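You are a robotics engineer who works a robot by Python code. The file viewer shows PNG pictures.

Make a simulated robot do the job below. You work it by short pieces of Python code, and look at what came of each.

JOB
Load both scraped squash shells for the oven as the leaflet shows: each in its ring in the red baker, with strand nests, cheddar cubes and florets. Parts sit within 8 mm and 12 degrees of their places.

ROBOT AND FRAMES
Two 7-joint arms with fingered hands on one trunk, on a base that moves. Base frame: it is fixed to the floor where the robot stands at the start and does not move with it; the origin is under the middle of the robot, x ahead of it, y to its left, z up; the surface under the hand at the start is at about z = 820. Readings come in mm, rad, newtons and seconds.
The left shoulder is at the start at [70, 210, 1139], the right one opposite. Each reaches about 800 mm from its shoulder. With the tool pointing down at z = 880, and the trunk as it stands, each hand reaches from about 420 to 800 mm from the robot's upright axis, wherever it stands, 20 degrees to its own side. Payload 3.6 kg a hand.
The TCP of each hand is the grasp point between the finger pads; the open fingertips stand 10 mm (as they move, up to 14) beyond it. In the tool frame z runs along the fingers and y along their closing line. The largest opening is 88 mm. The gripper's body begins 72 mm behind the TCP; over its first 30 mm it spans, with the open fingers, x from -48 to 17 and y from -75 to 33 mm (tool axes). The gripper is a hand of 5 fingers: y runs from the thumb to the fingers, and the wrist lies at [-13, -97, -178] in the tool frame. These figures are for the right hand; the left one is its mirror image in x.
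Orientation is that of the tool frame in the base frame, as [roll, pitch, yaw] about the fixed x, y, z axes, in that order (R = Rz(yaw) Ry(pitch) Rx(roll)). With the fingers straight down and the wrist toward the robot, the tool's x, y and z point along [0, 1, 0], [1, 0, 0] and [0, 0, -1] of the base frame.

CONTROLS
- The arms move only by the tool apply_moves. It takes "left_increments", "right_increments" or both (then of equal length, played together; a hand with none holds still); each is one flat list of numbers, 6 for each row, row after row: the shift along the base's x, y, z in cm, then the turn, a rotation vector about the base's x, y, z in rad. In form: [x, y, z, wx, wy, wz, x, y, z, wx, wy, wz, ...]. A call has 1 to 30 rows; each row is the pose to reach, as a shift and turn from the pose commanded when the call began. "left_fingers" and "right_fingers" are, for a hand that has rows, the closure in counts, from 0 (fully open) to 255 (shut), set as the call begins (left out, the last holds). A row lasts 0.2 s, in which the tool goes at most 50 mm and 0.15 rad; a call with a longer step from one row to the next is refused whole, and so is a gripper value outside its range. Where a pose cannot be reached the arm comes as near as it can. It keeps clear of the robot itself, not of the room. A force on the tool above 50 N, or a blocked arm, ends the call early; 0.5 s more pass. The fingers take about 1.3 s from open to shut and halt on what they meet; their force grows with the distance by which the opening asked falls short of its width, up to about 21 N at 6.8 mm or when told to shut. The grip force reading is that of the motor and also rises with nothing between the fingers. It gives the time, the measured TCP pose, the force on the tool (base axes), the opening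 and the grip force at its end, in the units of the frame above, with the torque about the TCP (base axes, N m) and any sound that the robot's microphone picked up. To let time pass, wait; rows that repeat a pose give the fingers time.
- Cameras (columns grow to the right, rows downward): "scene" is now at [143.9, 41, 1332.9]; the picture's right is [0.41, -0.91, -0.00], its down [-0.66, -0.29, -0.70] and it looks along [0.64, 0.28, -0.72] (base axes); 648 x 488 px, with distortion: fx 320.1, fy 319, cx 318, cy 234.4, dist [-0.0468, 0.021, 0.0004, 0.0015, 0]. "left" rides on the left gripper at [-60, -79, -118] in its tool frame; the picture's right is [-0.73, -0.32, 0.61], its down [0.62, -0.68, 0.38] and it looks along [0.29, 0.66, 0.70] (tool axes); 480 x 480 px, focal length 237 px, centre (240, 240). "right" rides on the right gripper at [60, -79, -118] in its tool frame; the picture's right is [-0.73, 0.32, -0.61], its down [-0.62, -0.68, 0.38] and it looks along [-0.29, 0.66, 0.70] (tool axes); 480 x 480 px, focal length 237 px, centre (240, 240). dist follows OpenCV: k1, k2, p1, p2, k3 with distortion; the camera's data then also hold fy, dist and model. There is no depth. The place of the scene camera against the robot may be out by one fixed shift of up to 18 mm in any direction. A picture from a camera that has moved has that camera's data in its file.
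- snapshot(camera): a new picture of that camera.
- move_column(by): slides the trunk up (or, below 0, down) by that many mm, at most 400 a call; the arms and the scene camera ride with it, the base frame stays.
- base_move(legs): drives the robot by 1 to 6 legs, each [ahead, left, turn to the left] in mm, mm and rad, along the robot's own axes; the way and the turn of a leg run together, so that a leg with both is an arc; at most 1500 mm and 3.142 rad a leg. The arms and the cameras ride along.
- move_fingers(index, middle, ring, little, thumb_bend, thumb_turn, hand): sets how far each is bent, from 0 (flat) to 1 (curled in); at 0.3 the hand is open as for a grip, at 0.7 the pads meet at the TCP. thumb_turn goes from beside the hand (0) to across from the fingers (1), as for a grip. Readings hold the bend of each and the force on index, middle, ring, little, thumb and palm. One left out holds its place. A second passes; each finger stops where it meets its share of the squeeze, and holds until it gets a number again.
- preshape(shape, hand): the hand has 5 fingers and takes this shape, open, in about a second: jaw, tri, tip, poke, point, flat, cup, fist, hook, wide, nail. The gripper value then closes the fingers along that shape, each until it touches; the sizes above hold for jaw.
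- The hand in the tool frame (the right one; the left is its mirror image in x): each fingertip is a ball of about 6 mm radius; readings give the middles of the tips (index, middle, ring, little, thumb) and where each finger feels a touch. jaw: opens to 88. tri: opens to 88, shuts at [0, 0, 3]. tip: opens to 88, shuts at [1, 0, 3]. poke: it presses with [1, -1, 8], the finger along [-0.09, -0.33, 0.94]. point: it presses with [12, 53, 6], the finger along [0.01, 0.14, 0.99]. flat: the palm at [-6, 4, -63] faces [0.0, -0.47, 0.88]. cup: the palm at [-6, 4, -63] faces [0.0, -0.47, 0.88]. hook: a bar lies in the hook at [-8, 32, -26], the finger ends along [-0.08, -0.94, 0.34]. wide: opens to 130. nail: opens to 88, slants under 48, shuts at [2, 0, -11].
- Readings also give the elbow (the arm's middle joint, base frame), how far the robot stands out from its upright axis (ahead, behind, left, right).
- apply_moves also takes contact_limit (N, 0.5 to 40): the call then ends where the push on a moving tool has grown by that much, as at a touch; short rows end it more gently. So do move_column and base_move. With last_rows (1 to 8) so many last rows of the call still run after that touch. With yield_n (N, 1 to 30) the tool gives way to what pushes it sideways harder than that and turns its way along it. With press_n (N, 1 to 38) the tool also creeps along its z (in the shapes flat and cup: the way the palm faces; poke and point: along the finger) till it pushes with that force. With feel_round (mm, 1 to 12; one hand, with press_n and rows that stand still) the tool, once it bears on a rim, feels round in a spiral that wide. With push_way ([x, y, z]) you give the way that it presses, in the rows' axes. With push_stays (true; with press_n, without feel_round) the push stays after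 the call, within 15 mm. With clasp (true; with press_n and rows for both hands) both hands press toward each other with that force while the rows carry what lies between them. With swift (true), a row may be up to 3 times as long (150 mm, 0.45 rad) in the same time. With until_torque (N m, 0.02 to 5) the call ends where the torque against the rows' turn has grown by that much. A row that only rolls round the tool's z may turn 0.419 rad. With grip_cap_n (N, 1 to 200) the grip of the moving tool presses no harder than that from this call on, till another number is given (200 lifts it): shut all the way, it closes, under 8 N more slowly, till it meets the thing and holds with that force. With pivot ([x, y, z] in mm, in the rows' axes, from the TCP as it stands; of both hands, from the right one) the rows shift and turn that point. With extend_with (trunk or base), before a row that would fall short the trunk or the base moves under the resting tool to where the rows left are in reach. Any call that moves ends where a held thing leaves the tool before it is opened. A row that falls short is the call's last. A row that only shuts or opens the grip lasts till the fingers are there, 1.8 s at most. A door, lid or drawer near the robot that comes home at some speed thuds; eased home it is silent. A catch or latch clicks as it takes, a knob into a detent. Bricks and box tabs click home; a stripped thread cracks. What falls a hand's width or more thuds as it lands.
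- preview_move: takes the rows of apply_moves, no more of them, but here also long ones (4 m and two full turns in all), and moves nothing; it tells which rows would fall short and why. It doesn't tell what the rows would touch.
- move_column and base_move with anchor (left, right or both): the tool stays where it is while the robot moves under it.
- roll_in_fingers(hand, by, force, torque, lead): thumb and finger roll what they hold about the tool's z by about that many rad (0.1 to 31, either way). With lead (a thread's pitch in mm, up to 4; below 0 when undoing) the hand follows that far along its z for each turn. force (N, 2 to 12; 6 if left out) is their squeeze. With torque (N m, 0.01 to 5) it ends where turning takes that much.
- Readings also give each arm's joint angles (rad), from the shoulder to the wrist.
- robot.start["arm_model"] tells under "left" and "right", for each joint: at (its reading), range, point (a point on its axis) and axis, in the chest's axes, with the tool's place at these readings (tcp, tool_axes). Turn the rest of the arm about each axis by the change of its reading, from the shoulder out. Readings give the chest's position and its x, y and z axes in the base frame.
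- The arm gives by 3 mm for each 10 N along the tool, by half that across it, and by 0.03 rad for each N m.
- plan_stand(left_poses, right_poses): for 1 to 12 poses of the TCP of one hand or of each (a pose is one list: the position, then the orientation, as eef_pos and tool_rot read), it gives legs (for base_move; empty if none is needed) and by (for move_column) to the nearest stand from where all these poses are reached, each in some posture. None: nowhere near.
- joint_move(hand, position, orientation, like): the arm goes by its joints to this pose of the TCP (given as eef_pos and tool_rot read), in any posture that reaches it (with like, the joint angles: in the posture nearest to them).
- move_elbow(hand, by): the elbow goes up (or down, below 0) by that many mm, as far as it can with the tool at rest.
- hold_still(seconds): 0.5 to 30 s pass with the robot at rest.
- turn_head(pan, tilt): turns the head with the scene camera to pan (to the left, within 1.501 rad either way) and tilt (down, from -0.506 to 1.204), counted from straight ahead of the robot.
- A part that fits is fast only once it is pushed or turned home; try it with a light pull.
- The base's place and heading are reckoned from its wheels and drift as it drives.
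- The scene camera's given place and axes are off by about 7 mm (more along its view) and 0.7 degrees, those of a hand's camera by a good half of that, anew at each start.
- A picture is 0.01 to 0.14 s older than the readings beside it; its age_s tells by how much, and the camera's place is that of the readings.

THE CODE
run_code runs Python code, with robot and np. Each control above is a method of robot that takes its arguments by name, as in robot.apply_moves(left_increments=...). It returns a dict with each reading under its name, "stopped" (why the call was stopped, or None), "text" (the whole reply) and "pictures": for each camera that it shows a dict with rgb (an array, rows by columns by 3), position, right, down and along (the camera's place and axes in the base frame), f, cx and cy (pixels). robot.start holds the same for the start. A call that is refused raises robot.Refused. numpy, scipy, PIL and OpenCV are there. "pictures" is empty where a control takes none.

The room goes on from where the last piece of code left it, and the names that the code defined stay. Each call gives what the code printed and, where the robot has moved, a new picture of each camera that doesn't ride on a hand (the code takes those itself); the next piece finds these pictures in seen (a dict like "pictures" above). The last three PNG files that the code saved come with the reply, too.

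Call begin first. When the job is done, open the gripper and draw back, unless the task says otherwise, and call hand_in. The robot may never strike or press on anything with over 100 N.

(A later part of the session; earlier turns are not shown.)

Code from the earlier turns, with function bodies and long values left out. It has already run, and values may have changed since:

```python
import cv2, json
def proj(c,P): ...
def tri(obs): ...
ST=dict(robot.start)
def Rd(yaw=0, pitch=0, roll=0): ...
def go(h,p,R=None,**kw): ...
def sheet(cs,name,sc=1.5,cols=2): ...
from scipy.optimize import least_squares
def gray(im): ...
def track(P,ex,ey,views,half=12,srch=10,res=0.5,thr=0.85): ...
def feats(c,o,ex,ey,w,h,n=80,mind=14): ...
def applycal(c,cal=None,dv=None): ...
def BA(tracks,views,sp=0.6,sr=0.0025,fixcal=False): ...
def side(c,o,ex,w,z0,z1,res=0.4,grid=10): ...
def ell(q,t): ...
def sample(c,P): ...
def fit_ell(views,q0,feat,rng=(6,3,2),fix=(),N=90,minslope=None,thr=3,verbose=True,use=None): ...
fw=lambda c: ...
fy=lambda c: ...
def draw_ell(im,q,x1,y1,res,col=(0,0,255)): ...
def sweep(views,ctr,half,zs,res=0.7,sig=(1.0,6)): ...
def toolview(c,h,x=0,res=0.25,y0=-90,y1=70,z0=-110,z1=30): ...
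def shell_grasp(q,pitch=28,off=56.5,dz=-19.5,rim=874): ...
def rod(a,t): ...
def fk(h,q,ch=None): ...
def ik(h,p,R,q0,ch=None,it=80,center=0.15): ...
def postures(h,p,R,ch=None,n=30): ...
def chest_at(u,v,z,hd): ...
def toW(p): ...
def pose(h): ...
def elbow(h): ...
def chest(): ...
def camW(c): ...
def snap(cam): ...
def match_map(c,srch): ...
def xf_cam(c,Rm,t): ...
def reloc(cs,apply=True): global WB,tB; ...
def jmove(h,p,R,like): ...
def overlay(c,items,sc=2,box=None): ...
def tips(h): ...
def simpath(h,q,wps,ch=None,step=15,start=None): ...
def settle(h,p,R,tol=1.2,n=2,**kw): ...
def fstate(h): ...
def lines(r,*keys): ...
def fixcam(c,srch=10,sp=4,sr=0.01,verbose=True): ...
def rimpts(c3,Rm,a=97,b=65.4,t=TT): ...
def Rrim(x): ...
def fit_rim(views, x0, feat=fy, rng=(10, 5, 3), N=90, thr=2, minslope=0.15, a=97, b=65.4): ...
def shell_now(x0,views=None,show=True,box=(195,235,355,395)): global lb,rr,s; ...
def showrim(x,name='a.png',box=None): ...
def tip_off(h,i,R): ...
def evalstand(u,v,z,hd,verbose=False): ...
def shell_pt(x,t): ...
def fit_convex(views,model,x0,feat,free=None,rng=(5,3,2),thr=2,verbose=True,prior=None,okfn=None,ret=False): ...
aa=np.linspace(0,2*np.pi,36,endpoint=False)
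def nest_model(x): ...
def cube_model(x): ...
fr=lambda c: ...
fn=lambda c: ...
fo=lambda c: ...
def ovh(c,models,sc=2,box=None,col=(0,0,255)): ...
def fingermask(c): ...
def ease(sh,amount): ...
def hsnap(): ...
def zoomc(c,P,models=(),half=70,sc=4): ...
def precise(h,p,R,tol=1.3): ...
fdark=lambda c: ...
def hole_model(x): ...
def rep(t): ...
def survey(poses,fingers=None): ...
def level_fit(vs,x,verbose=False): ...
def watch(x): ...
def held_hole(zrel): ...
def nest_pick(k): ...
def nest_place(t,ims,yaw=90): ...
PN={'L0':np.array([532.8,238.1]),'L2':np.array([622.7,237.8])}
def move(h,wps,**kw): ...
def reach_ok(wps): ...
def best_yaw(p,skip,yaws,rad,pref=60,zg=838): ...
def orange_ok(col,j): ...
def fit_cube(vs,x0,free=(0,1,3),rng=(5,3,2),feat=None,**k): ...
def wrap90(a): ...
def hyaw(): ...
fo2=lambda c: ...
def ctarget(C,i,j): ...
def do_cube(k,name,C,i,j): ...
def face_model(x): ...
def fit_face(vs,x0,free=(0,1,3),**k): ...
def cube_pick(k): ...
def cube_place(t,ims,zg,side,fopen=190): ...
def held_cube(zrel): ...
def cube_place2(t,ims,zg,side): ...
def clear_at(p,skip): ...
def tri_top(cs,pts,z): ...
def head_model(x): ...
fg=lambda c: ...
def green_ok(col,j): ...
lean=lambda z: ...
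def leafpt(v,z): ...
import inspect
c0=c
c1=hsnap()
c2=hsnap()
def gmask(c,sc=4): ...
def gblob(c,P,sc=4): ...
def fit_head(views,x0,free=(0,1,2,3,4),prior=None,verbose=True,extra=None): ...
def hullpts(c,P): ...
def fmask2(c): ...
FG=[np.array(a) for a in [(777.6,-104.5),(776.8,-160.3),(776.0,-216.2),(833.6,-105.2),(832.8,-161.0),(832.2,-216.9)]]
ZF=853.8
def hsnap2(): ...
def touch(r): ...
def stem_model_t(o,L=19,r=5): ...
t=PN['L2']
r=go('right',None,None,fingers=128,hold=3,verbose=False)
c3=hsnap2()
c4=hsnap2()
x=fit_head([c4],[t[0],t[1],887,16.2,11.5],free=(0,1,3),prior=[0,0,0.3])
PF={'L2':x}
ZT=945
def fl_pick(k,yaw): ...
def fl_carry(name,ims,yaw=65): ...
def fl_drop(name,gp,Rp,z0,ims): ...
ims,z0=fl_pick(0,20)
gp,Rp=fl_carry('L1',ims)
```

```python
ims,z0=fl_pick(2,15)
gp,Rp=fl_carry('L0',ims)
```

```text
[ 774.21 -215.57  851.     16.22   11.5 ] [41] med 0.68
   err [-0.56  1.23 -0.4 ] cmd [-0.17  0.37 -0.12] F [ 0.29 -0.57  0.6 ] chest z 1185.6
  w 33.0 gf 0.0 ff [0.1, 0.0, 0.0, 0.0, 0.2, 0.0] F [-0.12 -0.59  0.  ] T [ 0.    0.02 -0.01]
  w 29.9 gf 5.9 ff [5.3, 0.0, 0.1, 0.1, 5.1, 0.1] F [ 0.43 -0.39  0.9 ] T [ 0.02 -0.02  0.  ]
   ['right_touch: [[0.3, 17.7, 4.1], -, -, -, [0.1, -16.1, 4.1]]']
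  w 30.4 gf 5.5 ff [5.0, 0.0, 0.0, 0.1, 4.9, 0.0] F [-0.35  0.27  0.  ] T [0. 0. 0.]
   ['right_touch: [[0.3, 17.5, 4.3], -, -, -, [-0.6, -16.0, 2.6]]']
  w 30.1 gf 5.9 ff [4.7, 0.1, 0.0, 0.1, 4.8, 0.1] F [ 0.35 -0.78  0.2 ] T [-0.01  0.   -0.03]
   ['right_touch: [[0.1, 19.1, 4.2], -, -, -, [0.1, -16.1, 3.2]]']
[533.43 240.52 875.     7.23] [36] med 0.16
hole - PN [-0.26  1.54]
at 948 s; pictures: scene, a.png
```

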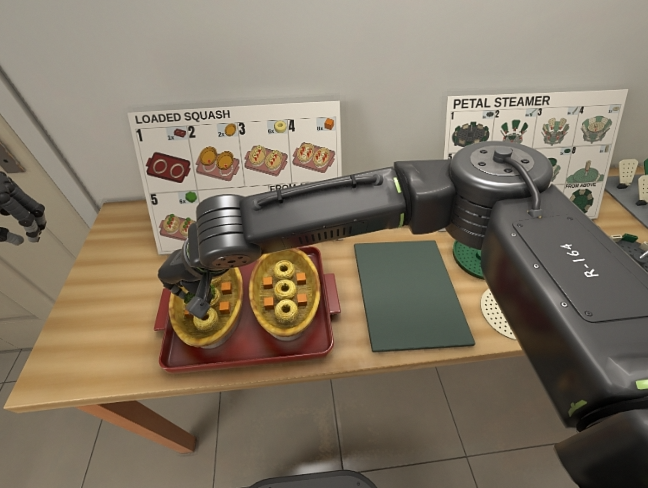

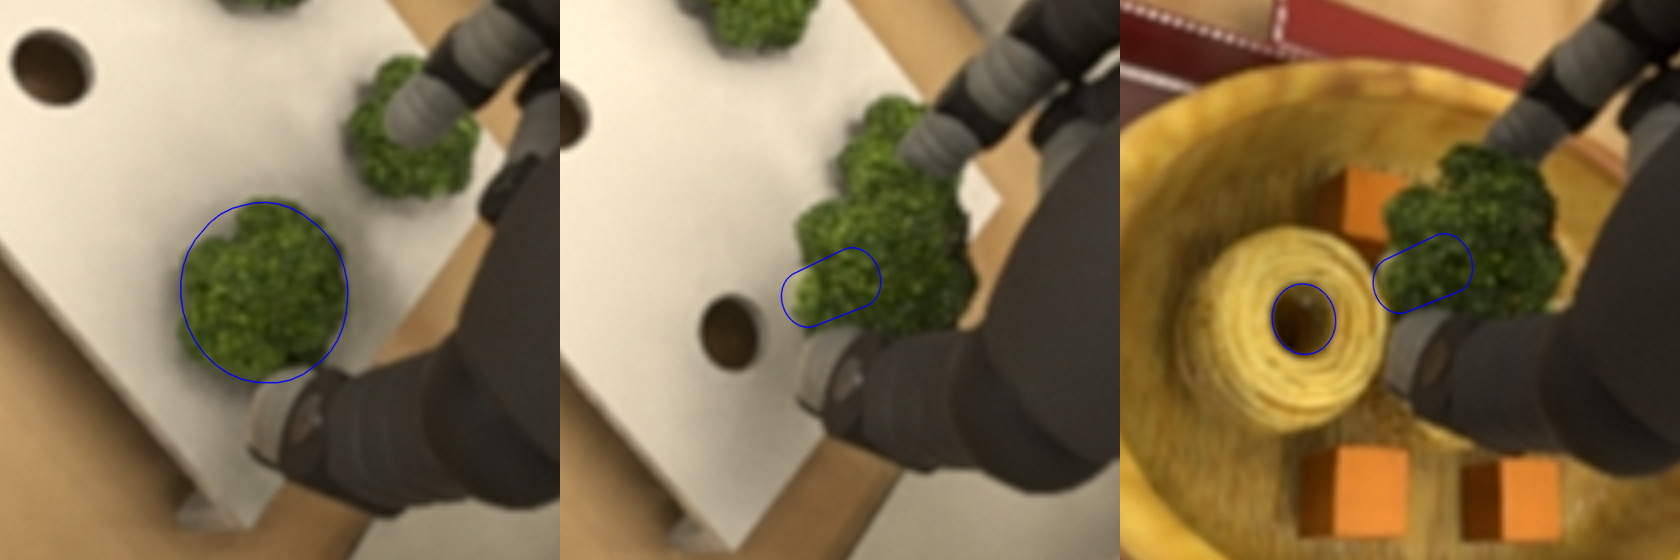

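```python
gp=gp-Rp@np.array([0,1.0,0]); gp[2]=0
fl_drop('L0',gp,Rp,z0,ims)
```

```text
err [ 0.49 -1.11  1.  ] cmd [ 0.15 -0.33  0.3 ] F [ 0.14 -0.33  0.3 ] chest z 1190.1
   err [-0.02  0.42  0.3 ] cmd [-0.01  0.13  0.09] F [-0.08  0.12 -0.2 ] chest z 1190.1
   err [-0.63  0.44 -0.3 ] cmd [0. 0. 0.] F [ 0.1  -0.53  0.8 ] chest z 1190.1
   touched
  w 42.8 gf 0.2 ff [0.1, 0.0, 0.1, 0.0, 0.1, 0.1] F [ 0.08 -0.63  0.1 ] T [ 0.02  0.03 -0.01]
[533.56 238.29 887.    16.62  11.5 ] [45] med 0.58
err [-0.13 -0.69]
at 959 s; pictures: scene, a.png
```

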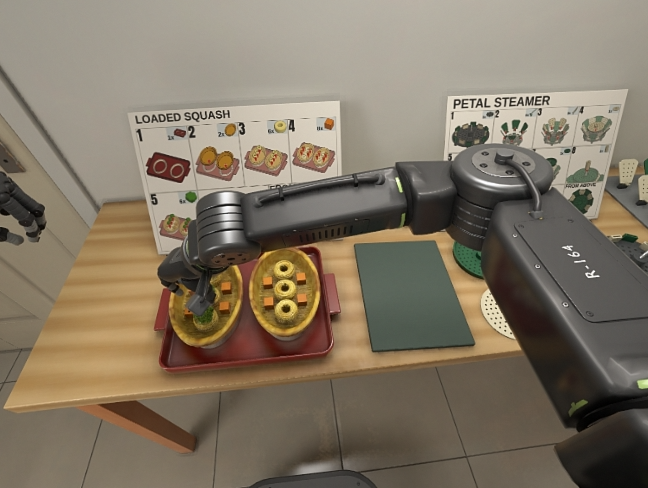

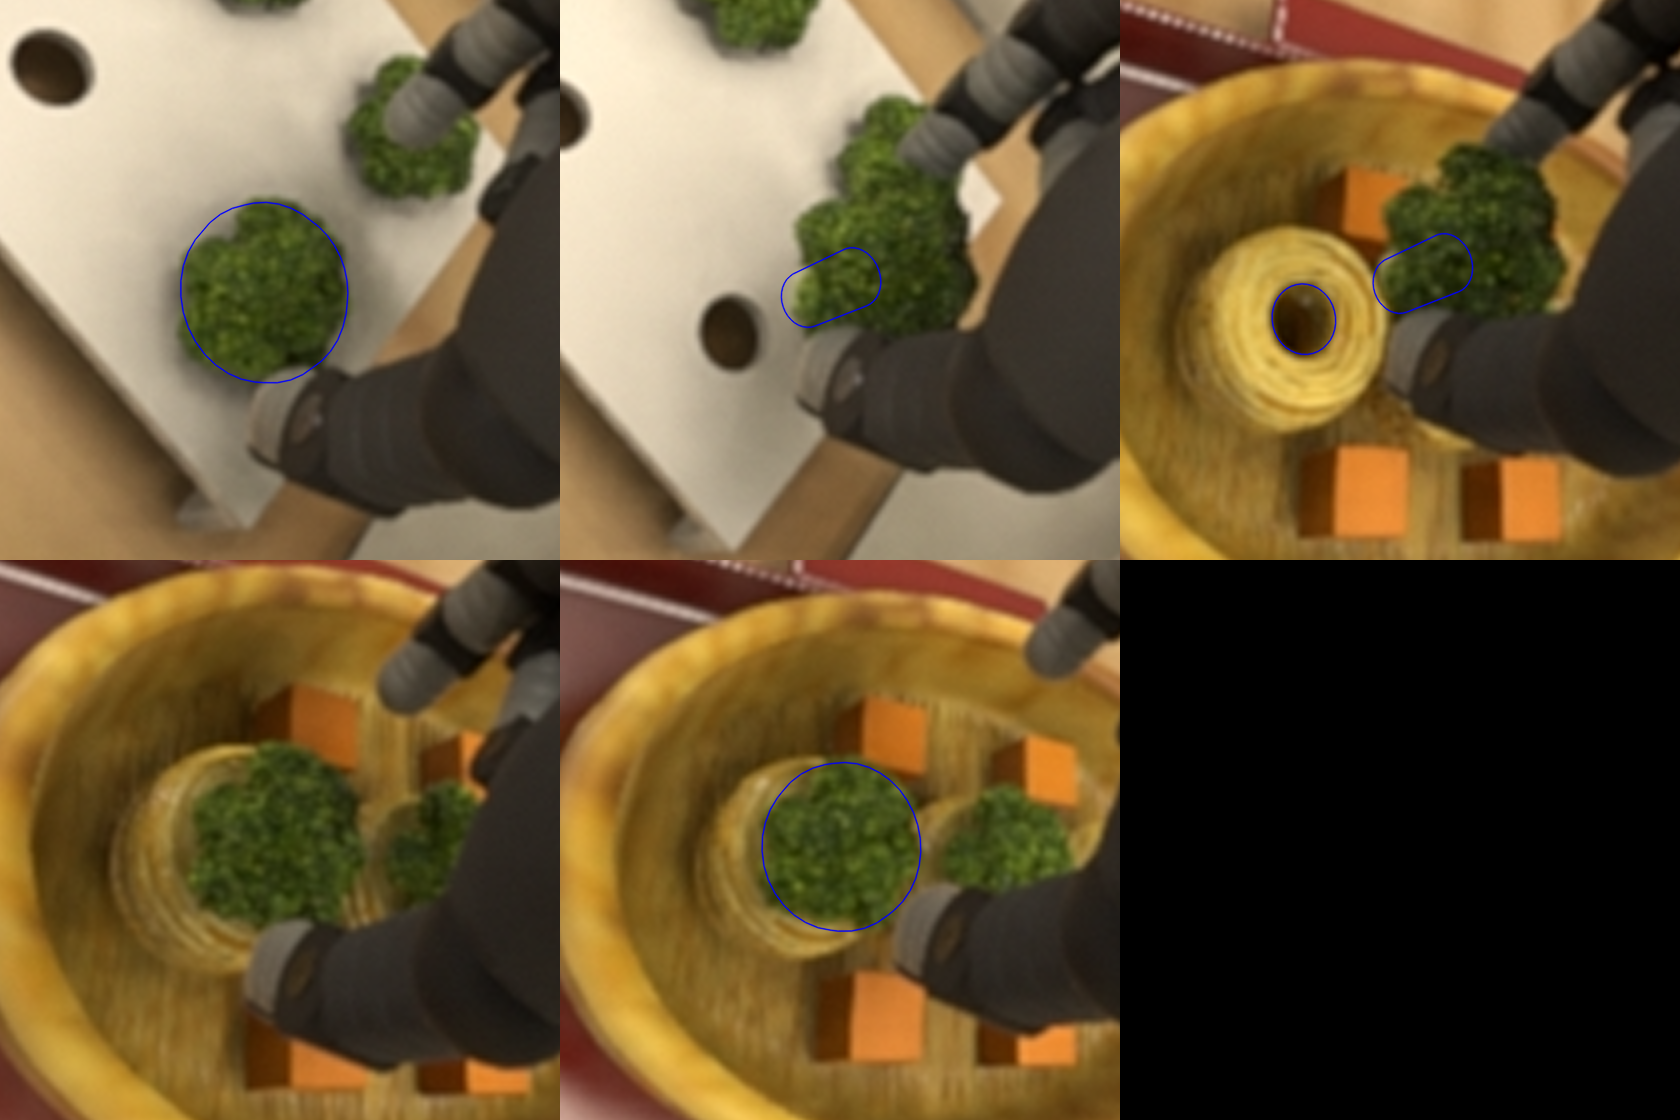

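```python
FG[3]=FG[3]+[-1,0.2]; FG[4]=FG[4]+[-1,0.2]; FG[5]=FG[5]+[-1,0.2]
ims,z0=fl_pick(4,10)
gp,Rp=fl_carry('R2',ims)
```

```text
[ 831.62 -160.8   851.     16.6    11.5 ] [48] med 0.68
   err [-1.06  0.41 -1.1 ] cmd [-0.32  0.12 -0.33] F [0.18 0.37 0.1 ] chest z 1193.2
  w 31.9 gf 0.6 ff [1.1, 0.0, 0.1, 0.0, 0.8, 0.0] F [0.24 0.16 0.9 ] T [ 0.01 -0.04 -0.03]
  w 30.5 gf 6.2 ff [5.5, 0.0, 0.1, 0.1, 5.5, 0.1] F [ 0.33 -0.37  0.3 ] T [-0.02  0.   -0.04]
   ['right_touch: [[-0.2, 16.8, 3.6], -, -, -, [-0.8, -18.1, 3.2]]']
  w 30.5 gf 6.0 ff [5.2, 0.0, 0.1, 0.1, 5.4, 0.0] F [-0.39  0.08 -0.3 ] T [ 0.    0.02 -0.01]
   ['right_touch: [[-0.2, 17.2, 4.0], -, -, -, [-0.8, -18.6, 2.9]]']
  w 30.5 gf 5.9 ff [5.2, 0.0, 0.0, 0.1, 5.2, 0.0] F [-0.65  0.84 -0.1 ] T [-0.03  0.01  0.02]
   ['right_touch: [[-0.2, 16.8, 4.5], -, -, -, [-0.9, -17.9, 2.5]]']
[621.03  95.45 875.     7.28] [36] med 0.20
hole - PN [-1.34 -0.05]
at 982 s; pictures: scene, a.png
```

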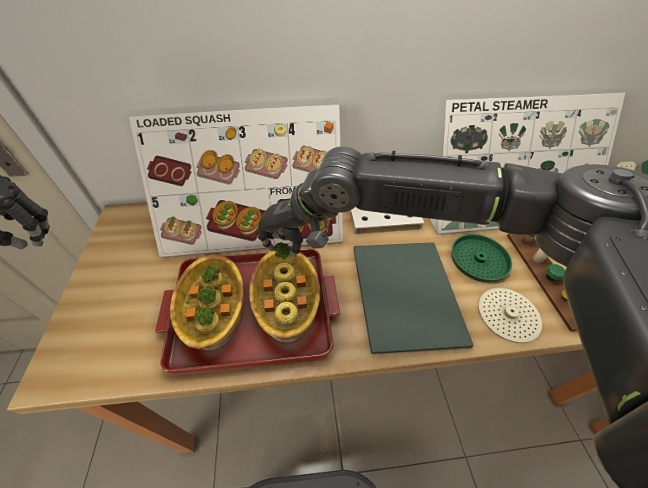

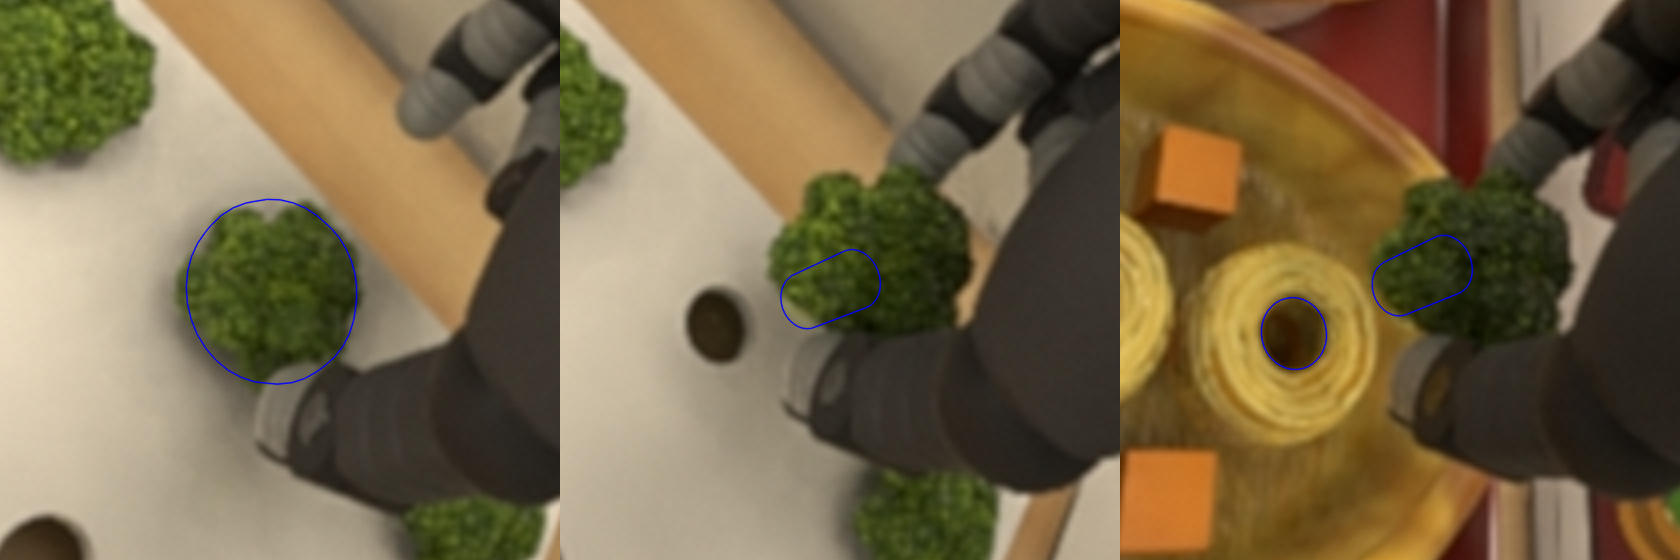

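```python
gp=gp-Rp@np.array([-0.3,-0.4,0]); gp[2]=0
fl_drop('R2',gp,Rp,z0,ims)
```

```text
err [0.71 0.04 0.1 ] cmd [0.21 0.01 0.03] F [-0.14 -0.18  0.5 ] chest z 1199.7
   err [0.46 0.29 0.9 ] cmd [0.14 0.09 0.27] F [ 0.67  0.27 -0.1 ] chest z 1199.7
   err [ 0.3  -0.49 -0.6 ] cmd [0. 0. 0.] F [ 0.31 -0.47  1.2 ] chest z 1199.7
   touched
  w 44.1 gf 0.1 ff [0.0, 0.1, 0.0, 0.0, 0.1, 0.0] F [0.47 0.82 0.  ] T [-0.01 -0.03 -0.02]
[620.14  95.74 887.    16.21  11.5 ] [42] med 0.56
err [-2.23  0.24]
at 993 s; pictures: scene, a.png
```

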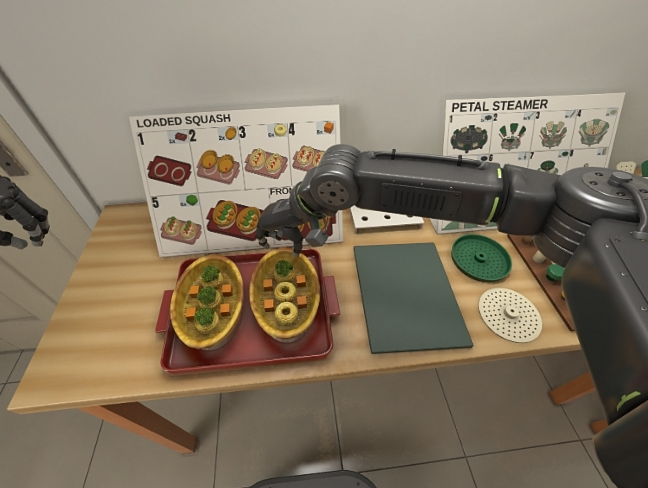

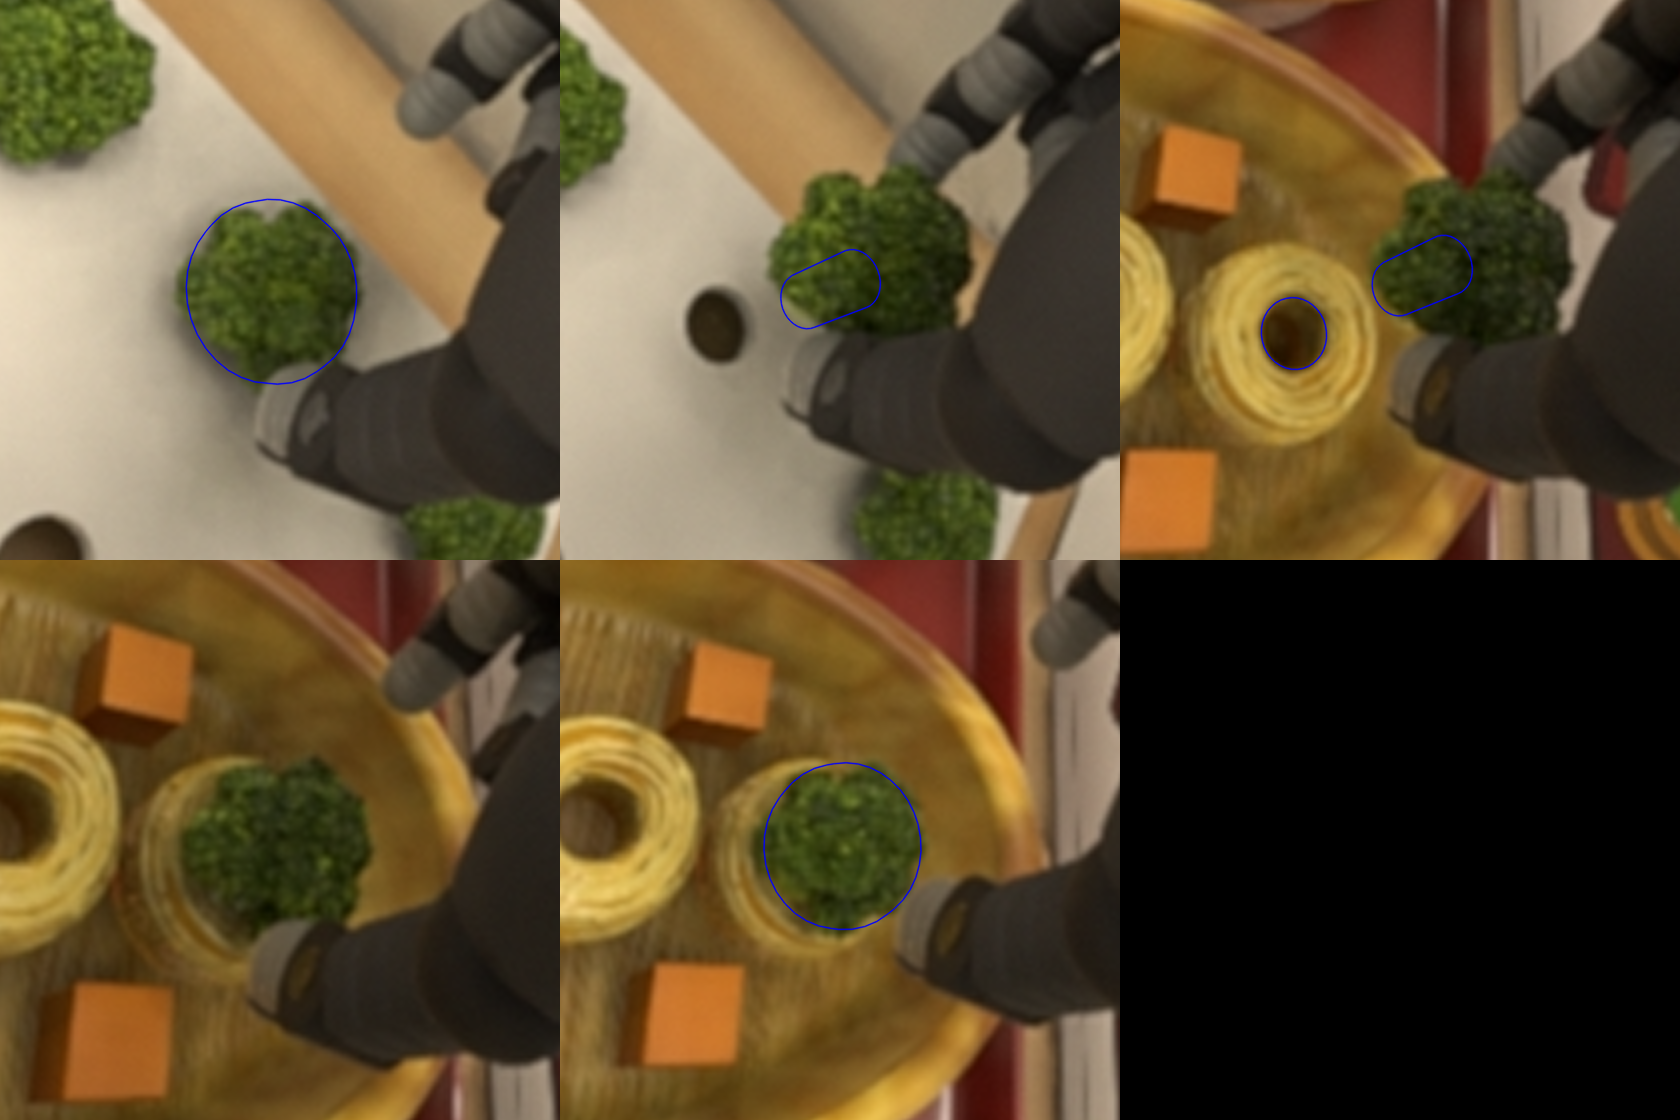

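```python
ims,z0=fl_pick(3,8)
gp,Rp=fl_carry('R1',ims); print(ST['right_joints'] if 'right_joints' in ST else [k for k in ST if 'joint' in k])
```

```text
[ 831.3  -105.08  851.     16.69   11.5 ] [34] med 0.71
   err [-0.34  0.03  0.6 ] cmd [-0.1   0.01  0.18] F [ 0.24 -0.35  0.  ] chest z 1202.3
  w 33.8 gf 0.1 ff [0.2, 0.0, 0.0, 0.1, 0.1, 0.0] F [ 0.02  0.61 -0.3 ] T [-0.03  0.03  0.03]
  w 30.5 gf 5.9 ff [4.8, 0.0, 0.0, 0.0, 5.0, 0.0] F [-0.12 -0.08  0.7 ] T [-0.03  0.03 -0.02]
   ['right_touch: [[0.1, 16.8, 3.1], -, -, -, [0.2, -17.4, 3.3]]']
  w 30.4 gf 5.8 ff [4.7, 0.1, 0.0, 0.1, 4.8, 0.0] F [-0.12  0.43  0.6 ] T [0.01 0.01 0.01]
   ['right_touch: [[-0.5, 16.4, 4.6], -, -, -, [0.7, -17.1, 4.1]]']
  w 30.6 gf 6.1 ff [5.1, 0.0, 0.1, 0.1, 5.2, 0.1] F [ 0.43 -0.39  0.  ] T [0.   0.01 0.02]
   ['right_touch: [[-0.6, 17.5, 3.4], -, -, -, [-0.4, -17.2, 3.6]]']
[575.31  96.11 875.     6.96] [36] med 0.15
hole - PN [-2.05  0.98]
['left_joint angles', 'right_joint angles', "right joints allow a turn about the tool's z of", "left joints allow a turn about the tool's z of"]
at 1014 s; pictures: scene, a.png
```

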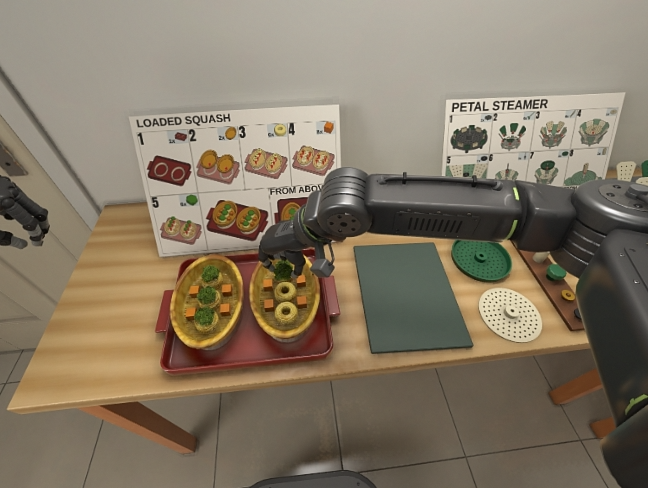

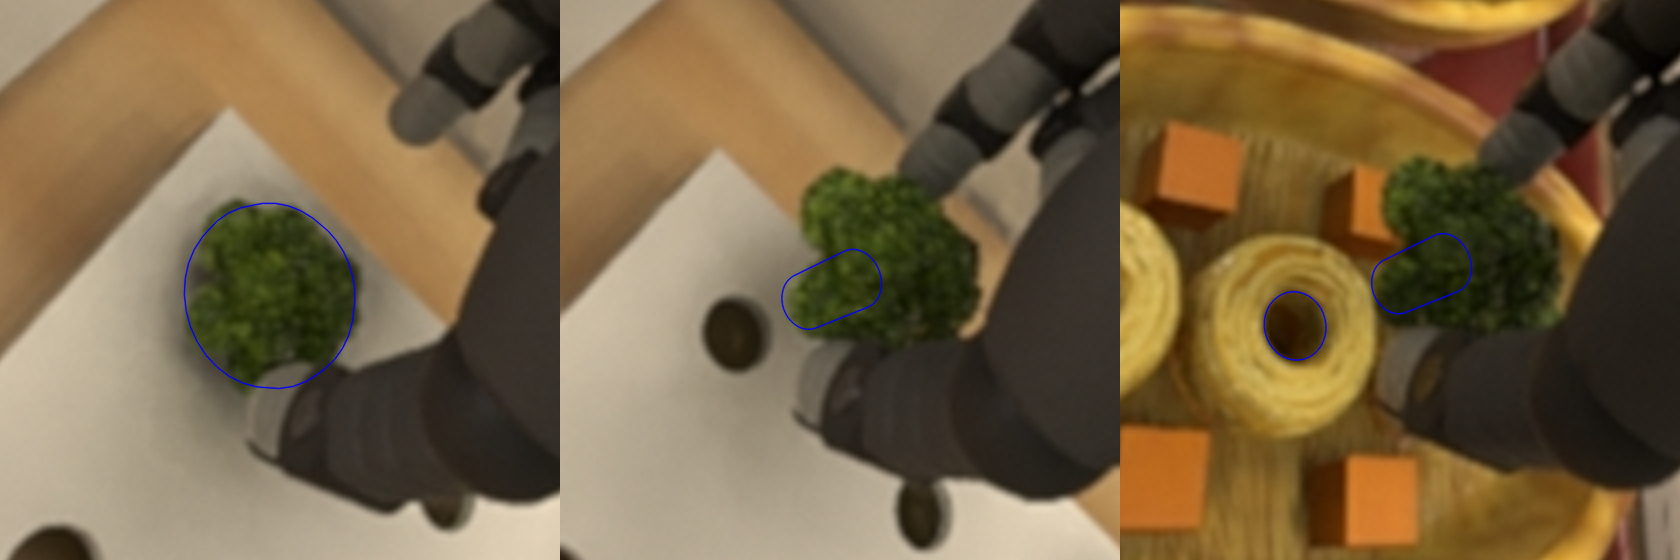

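```python
print(ST['right_joint angles'])
fl_drop('R1',gp,Rp,z0,ims)
```

```text
[1.37, 0.623, -1.592, 1.927, 1.244, -0.86, 0.206]
   err [-0.27 -0.    0.7 ] cmd [-0.08 -0.    0.21] F [-0.31 -0.04  0.5 ] chest z 1198.6
   err [0.56 0.04 0.3 ] cmd [0.17 0.01 0.09] F [0.06 0.29 0.  ] chest z 1198.6
   err [-0.35  0.11 -0.7 ] cmd [0. 0. 0.] F [ 0.53 -0.41  0.3 ] chest z 1198.6
   touched
  w 44.9 gf 0.1 ff [0.1, 0.0, 0.0, 0.0, 0.1, 0.1] F [ 0.18 -0.14 -0.5 ] T [0.   0.   0.01]
[573.92  93.77 887.    16.73  11.5 ] [47] med 0.72
err [-3.45 -1.36]
at 1025 s; pictures: scene, a.png
```

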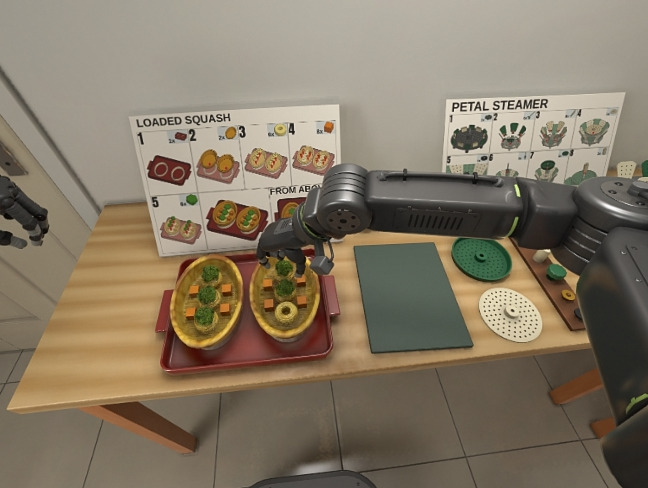

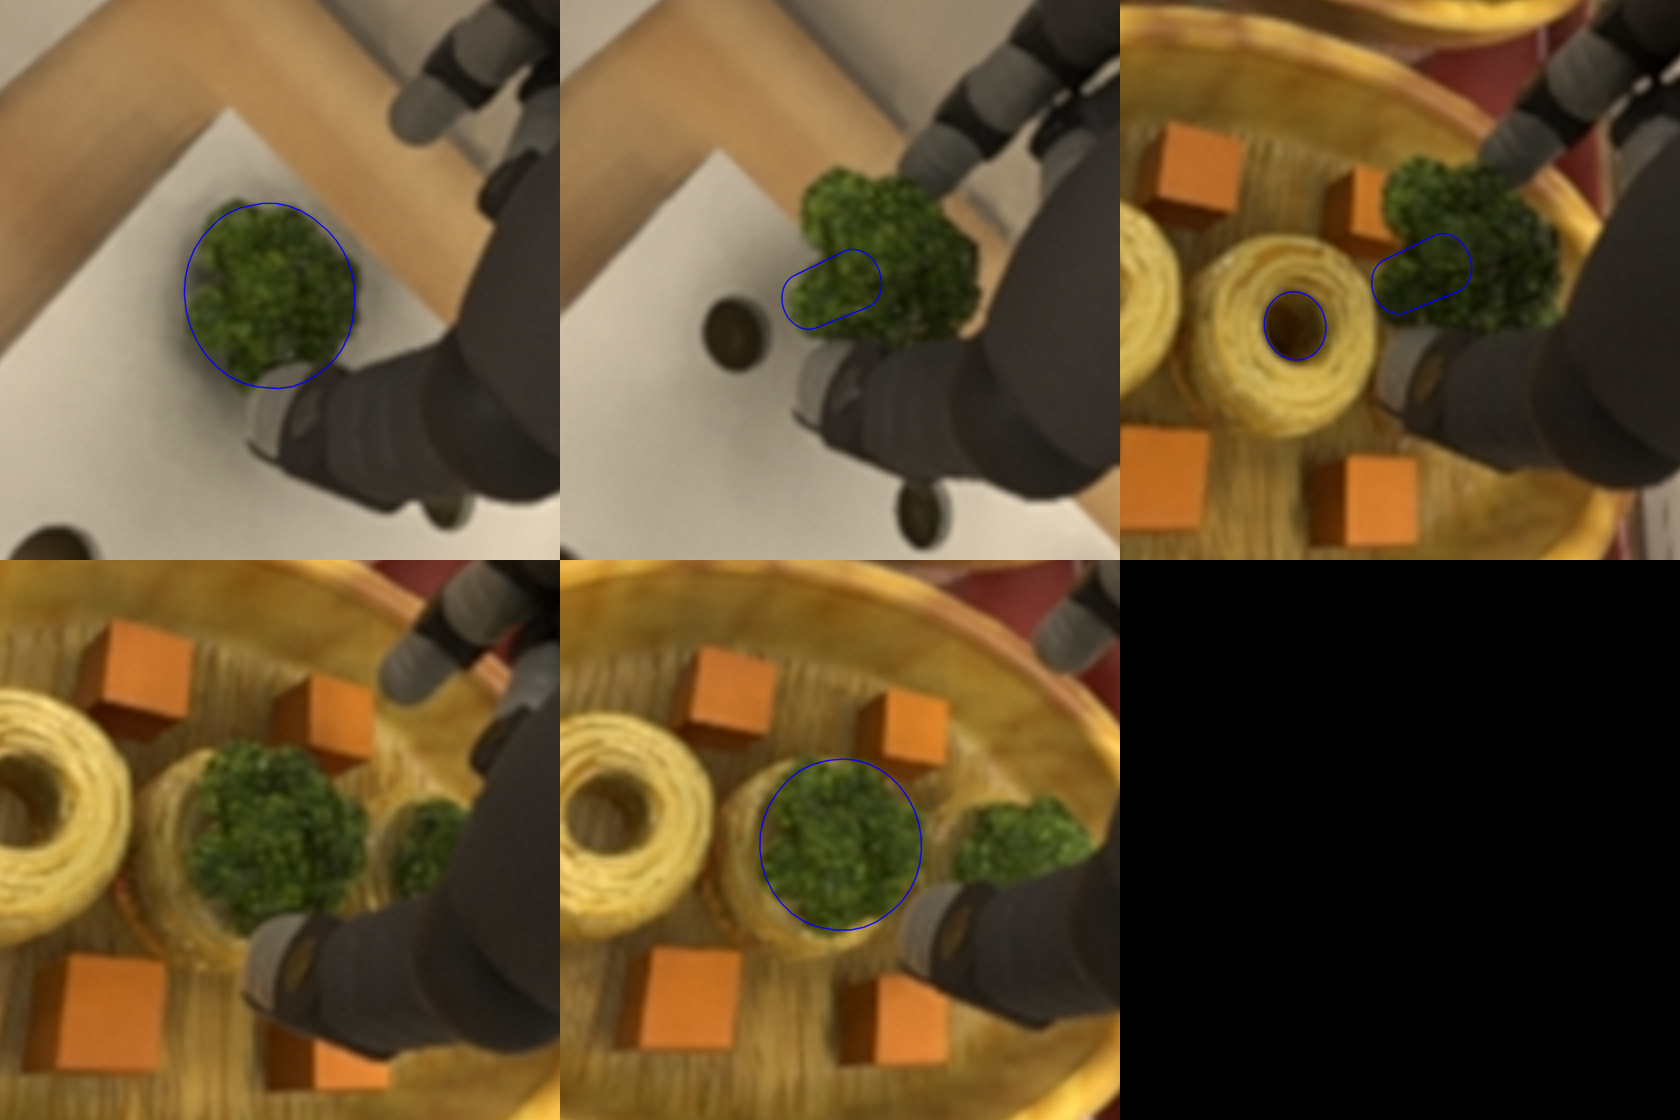

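```python
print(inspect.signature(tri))
def tri2(obs):
    f=lambda P:np.concatenate([proj(c,P)[0]-np.array(uv) for c,uv in obs])
    s_=least_squares(f,[740,-270,830.]); return s_.x,np.abs(s_.fun).max()
print(tri2([(c0,(235.5,395.5)),(c1,(211.5,356.5)),(c2,(234.5,469.5))]))
zs=np.linspace(826,1030,12)
ims=[]
for c in (c0,c1,c2):
    im=overlay(c,[],1.3)
    for v,col in ((-277,(255,0,0)),(-265,(0,0,255))):
        uv=proj(c,np.c_[729+(zs-826)*0.575,0*zs+v,zs])
        for q in uv:
            if np.abs(q).max()<1000: cv2.circle(im,tuple(int(a) for a in q*1.3),2,col,-1)
    ims.append(im)
sheet(ims,'a.png',cols=3)
```

```text
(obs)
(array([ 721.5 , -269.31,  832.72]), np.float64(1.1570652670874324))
at 1025 s; pictures: a.png
```

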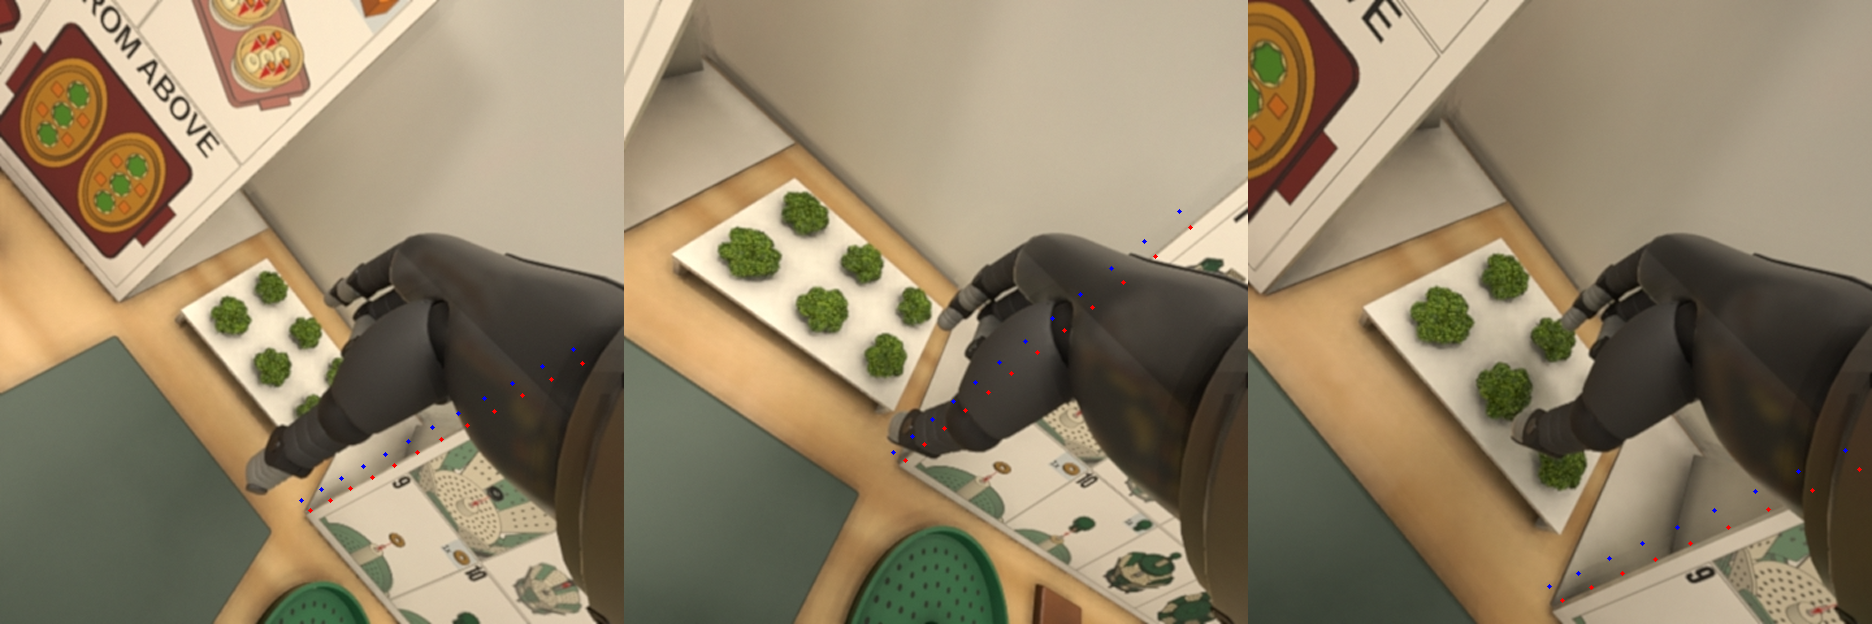

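```python
from scipy.spatial.transform import Rotation as Rot_
def RL(yaw,lean=-6): return Rot_.from_euler('z',yaw,degrees=True).as_matrix()@Rot_.from_euler('x',lean,degrees=True).as_matrix()@Rd(0)
print(RL(0)); assert np.allclose(RL(65,0),Rd(65),atol=1e-6) and -RL(0)[1,2]>0
Rg=RL(0); g=np.r_[FG[5],ZF]; g[1]+=0.3; p,_=pose('right')
wps=[([p[0],p[1],ZT],None),([640,60,ZT],Rd(65)),([700,-120,ZT],Rd(10)),([800,-175,925],Rg),([g[0],-185,895],Rg),([g[0],g[1],884],Rg)]
assert reach_ok(wps+[(g,Rg)])
move('right',wps[:3],step=35,fingers=120,verbose=False); move('right',wps[3:5],step=18,hold=1,verbose=False)
r=move('right',wps[5:],step=5,hold=3,contact_limit=2,verbose=False); print(r['stopped']); rep(np.array(wps[5][0]))
ca=hsnap2(); x=fit_head([ca],[g[0],g[1],851,16.2,11.5],free=(0,1,3),prior=[0,0,0.3]); print(ST['right_joint angles'])
s=snap('scene'); u=proj(s,pose('right')[0]+[0,0,50])[0].astype(int); im=cv2.resize(np.asarray(s['rgb'])[u[1]-60:u[1]+60,u[0]-60:u[0]+60].astype(np.uint8),(840,840),interpolation=cv2.INTER_CUBIC)
sheet([zoomc(ca,g,[head_model(x)],half=140,sc=3),im],'a.png')
```

```text
[[ 0.    1.    0.  ]
 [ 0.99  0.   -0.1 ]
 [-0.1   0.   -0.99]]
None
   err [ 0.25 -0.24  0.5 ] cmd [ 0.08 -0.07  0.15] F [-0.12  0.43  0.2 ] chest z 1198.8
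[ 830.25 -217.13  851.     16.63   11.5 ] [45] med 0.76
[1.307, 0.518, -1.496, 0.75, 1.15, -0.766, 0.332]
at 1034 s; pictures: scene, a.png
```

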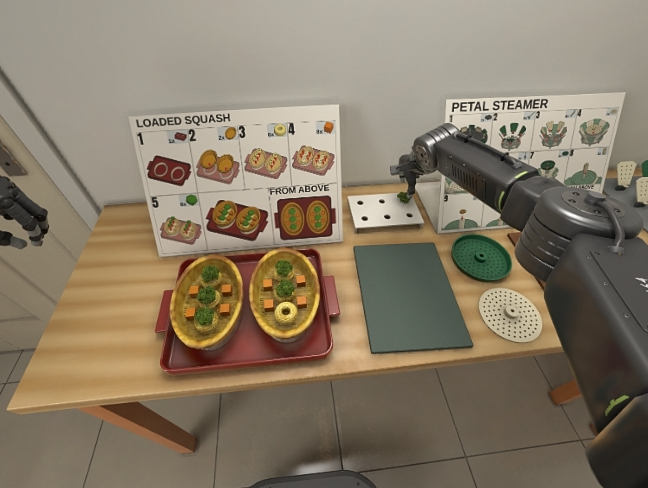

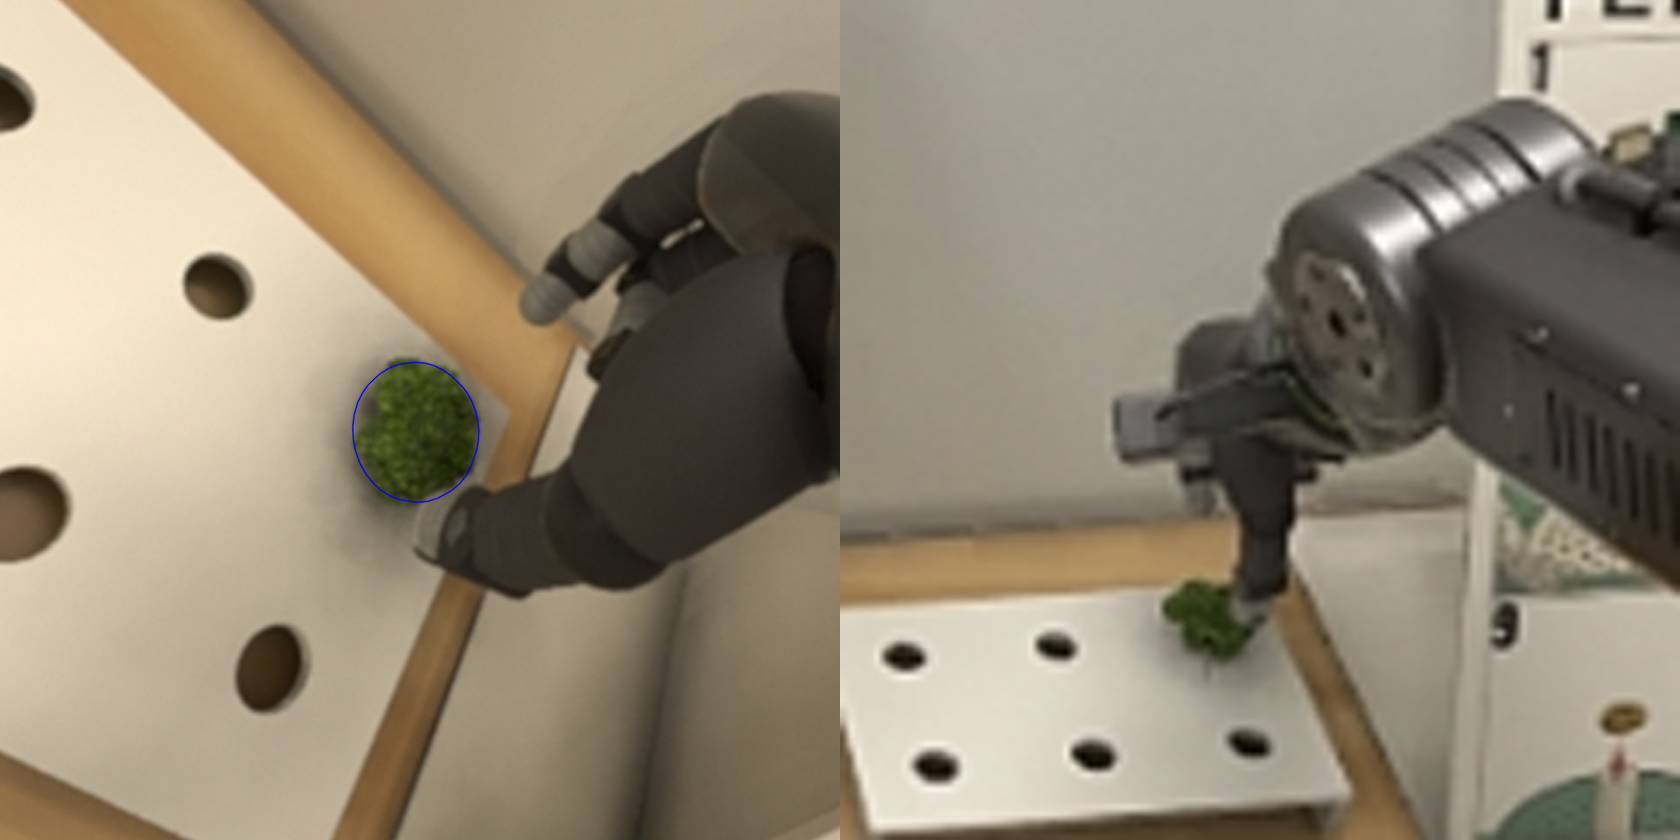

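```python
g[:2]=0.5*(FG[5]+x[:2])+[0,0.4]
r=go('right',g,Rg,step=4,hold=2,contact_limit=2,verbose=False); rep(g); assert not r['stopped'],'touch on descent'
if np.abs(pose('right')[0]-g).max()>1.5: go('right',g,Rg,step=2,hold=2,verbose=False); rep(g)
r=go('right',None,None,fingers=158,hold=3,verbose=False); fstate('right')
r=go('right',None,None,fingers=174,hold=3,verbose=False); fstate('right'); touch(r); z0=pose('right')[0][2]
assert ST['right_gripper_width']>28 and max(ST['right_finger forces'])>2
r=go('right',g+[0,0,15],Rg,step=3,contact_limit=3,verbose=False); assert not r['stopped'],'stuck'
r=go('right',g+[0,0,42],Rg,step=6,hold=2,verbose=False); fstate('right'); touch(r)
def stem_w(L=16,r=5):
    p,R=pose('right'); c_=p+R@[0,0,3.5]; return np.vstack([np.c_[r*np.cos(aa),r*np.sin(aa),0*aa-z] for z in (7.5,7.5+L)])+c_
c=hsnap2(); ims=[zoomc(c,pose('right')[0]+[0,0,-15],[stem_w()],half=70,sc=4)]; sheet(ims,'a.png',cols=1)
assert max(ST['right_finger forces'])>2
t=PN['R0']; Rp=RL(65)
wps=[([825,-175,915],Rg),([700,-120,ZT],RL(30)),([600,20,ZT],Rp),([t[0],t[1],ZT],Rp),([t[0],t[1],940],Rp)]
assert reach_ok(wps+[([t[0],t[1],888],Rp)]),'reach'
move('right',wps[:2],step=18,verbose=False); r=move('right',wps[2:],step=25,hold=2,verbose=False); fstate('right'); touch(r)
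c=hsnap2(); xn=fit_convex([c],hole_model,[t[0],t[1],875,7.3],fdark,rng=(4,2,2),thr=2,free=(0,1,3)); print('hole - PN',xn[:2]-t)
ims.append(zoomc(c,pose('right')[0]+[0,0,-25],[hole_model(xn),stem_w()],half=70,sc=4)); sheet(ims,'a.png',cols=2); print(ST['right_joint angles'])
```

```text
err [0.24 0.49 0.2 ] cmd [0.07 0.15 0.06] F [ 0.2   0.47 -0.1 ] chest z 1198.8
  w 30.3 gf 0.6 ff [1.5, 0.0, 0.1, 0.0, 1.5, 0.0] F [ 0.1  -0.02  1.2 ] T [-0.03 -0.03 -0.02]
  w 30.3 gf 6.2 ff [5.7, 0.0, 0.0, 0.0, 5.9, 0.1] F [ 0.   -0.51  1.4 ] T [0.   0.02 0.05]
   ['right_touch: [[0.4, 15.7, 4.0], -, -, -, [0.9, -17.6, 3.0]]']
  w 29.7 gf 5.1 ff [5.3, 0.0, 0.1, 0.0, 5.5, 0.1] F [ 0.   -0.51 -0.3 ] T [0.01 0.03 0.01]
   ['right_touch: [[-0.1, 15.8, 4.3], -, -, -, [-0.8, -18.6, 3.0]]']
  w 30.4 gf 5.9 ff [5.3, 0.0, 0.0, 0.1, 5.3, 0.1] F [-0.41 -0.53 -0.8 ] T [ 0.01 -0.01 -0.01]
   ['right_touch: [[-0.2, 16.9, 4.1], -, -, -, [1.0, -19.2, 2.3]]']
[531.74  96.75 875.     6.66] [35] med 0.26
hole - PN [-2.26  1.45]
[1.37, 0.648, -1.623, 2.152, 0.972, -0.96, 0.454]
at 1049 s; pictures: scene, a.png
```

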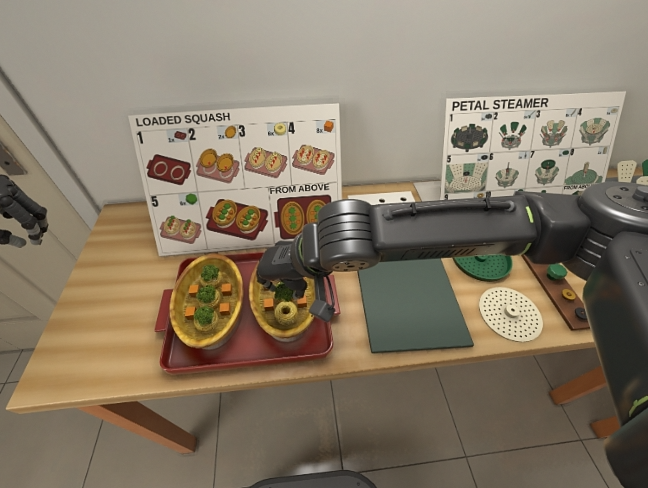

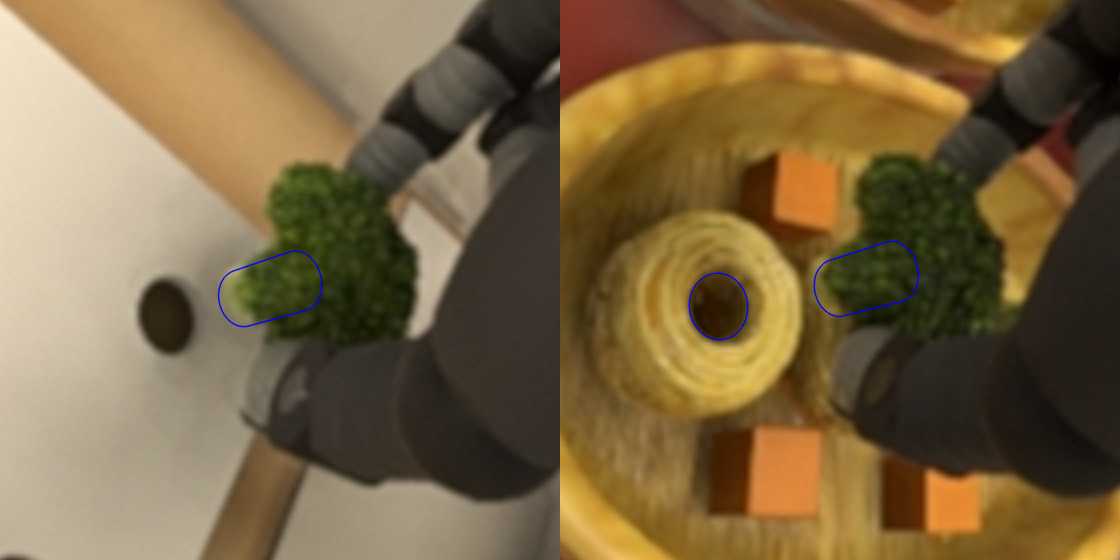

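```python
gp=np.r_[0.55*xn[:2]+0.45*t,0]-Rp@np.array([0,-0.8,3.5]); gp[2]=0; print(gp)
fl_drop('R0',gp,Rp,z0,ims)
```

```text
[532.77  96.98   0.  ]
   err [ 0.16 -0.72 -0.  ] cmd [ 0.05 -0.22  0.  ] F [-0.41  0.49 -0.3 ] chest z 1196.8
   err [-0.05  0.75  0.1 ] cmd [-0.02  0.22  0.03] F [-0.18  0.14 -0.3 ] chest z 1196.8
   err [ 0.67  0.81 -1.5 ] cmd [0. 0. 0.] F [ 1.   -0.61  0.  ] chest z 1196.8
   touched
  w 43.6 gf 0.1 ff [0.0, 0.1, 0.0, 0.1, 0.0, 0.0] F [ 0.02 -0.92  0.5 ] T [ 0.02  0.02 -0.01]
[530.48  94.85 887.    16.5   11.5 ] [48] med 0.65
err [-3.52 -0.46]
at 1061 s; pictures: scene, a.png
```

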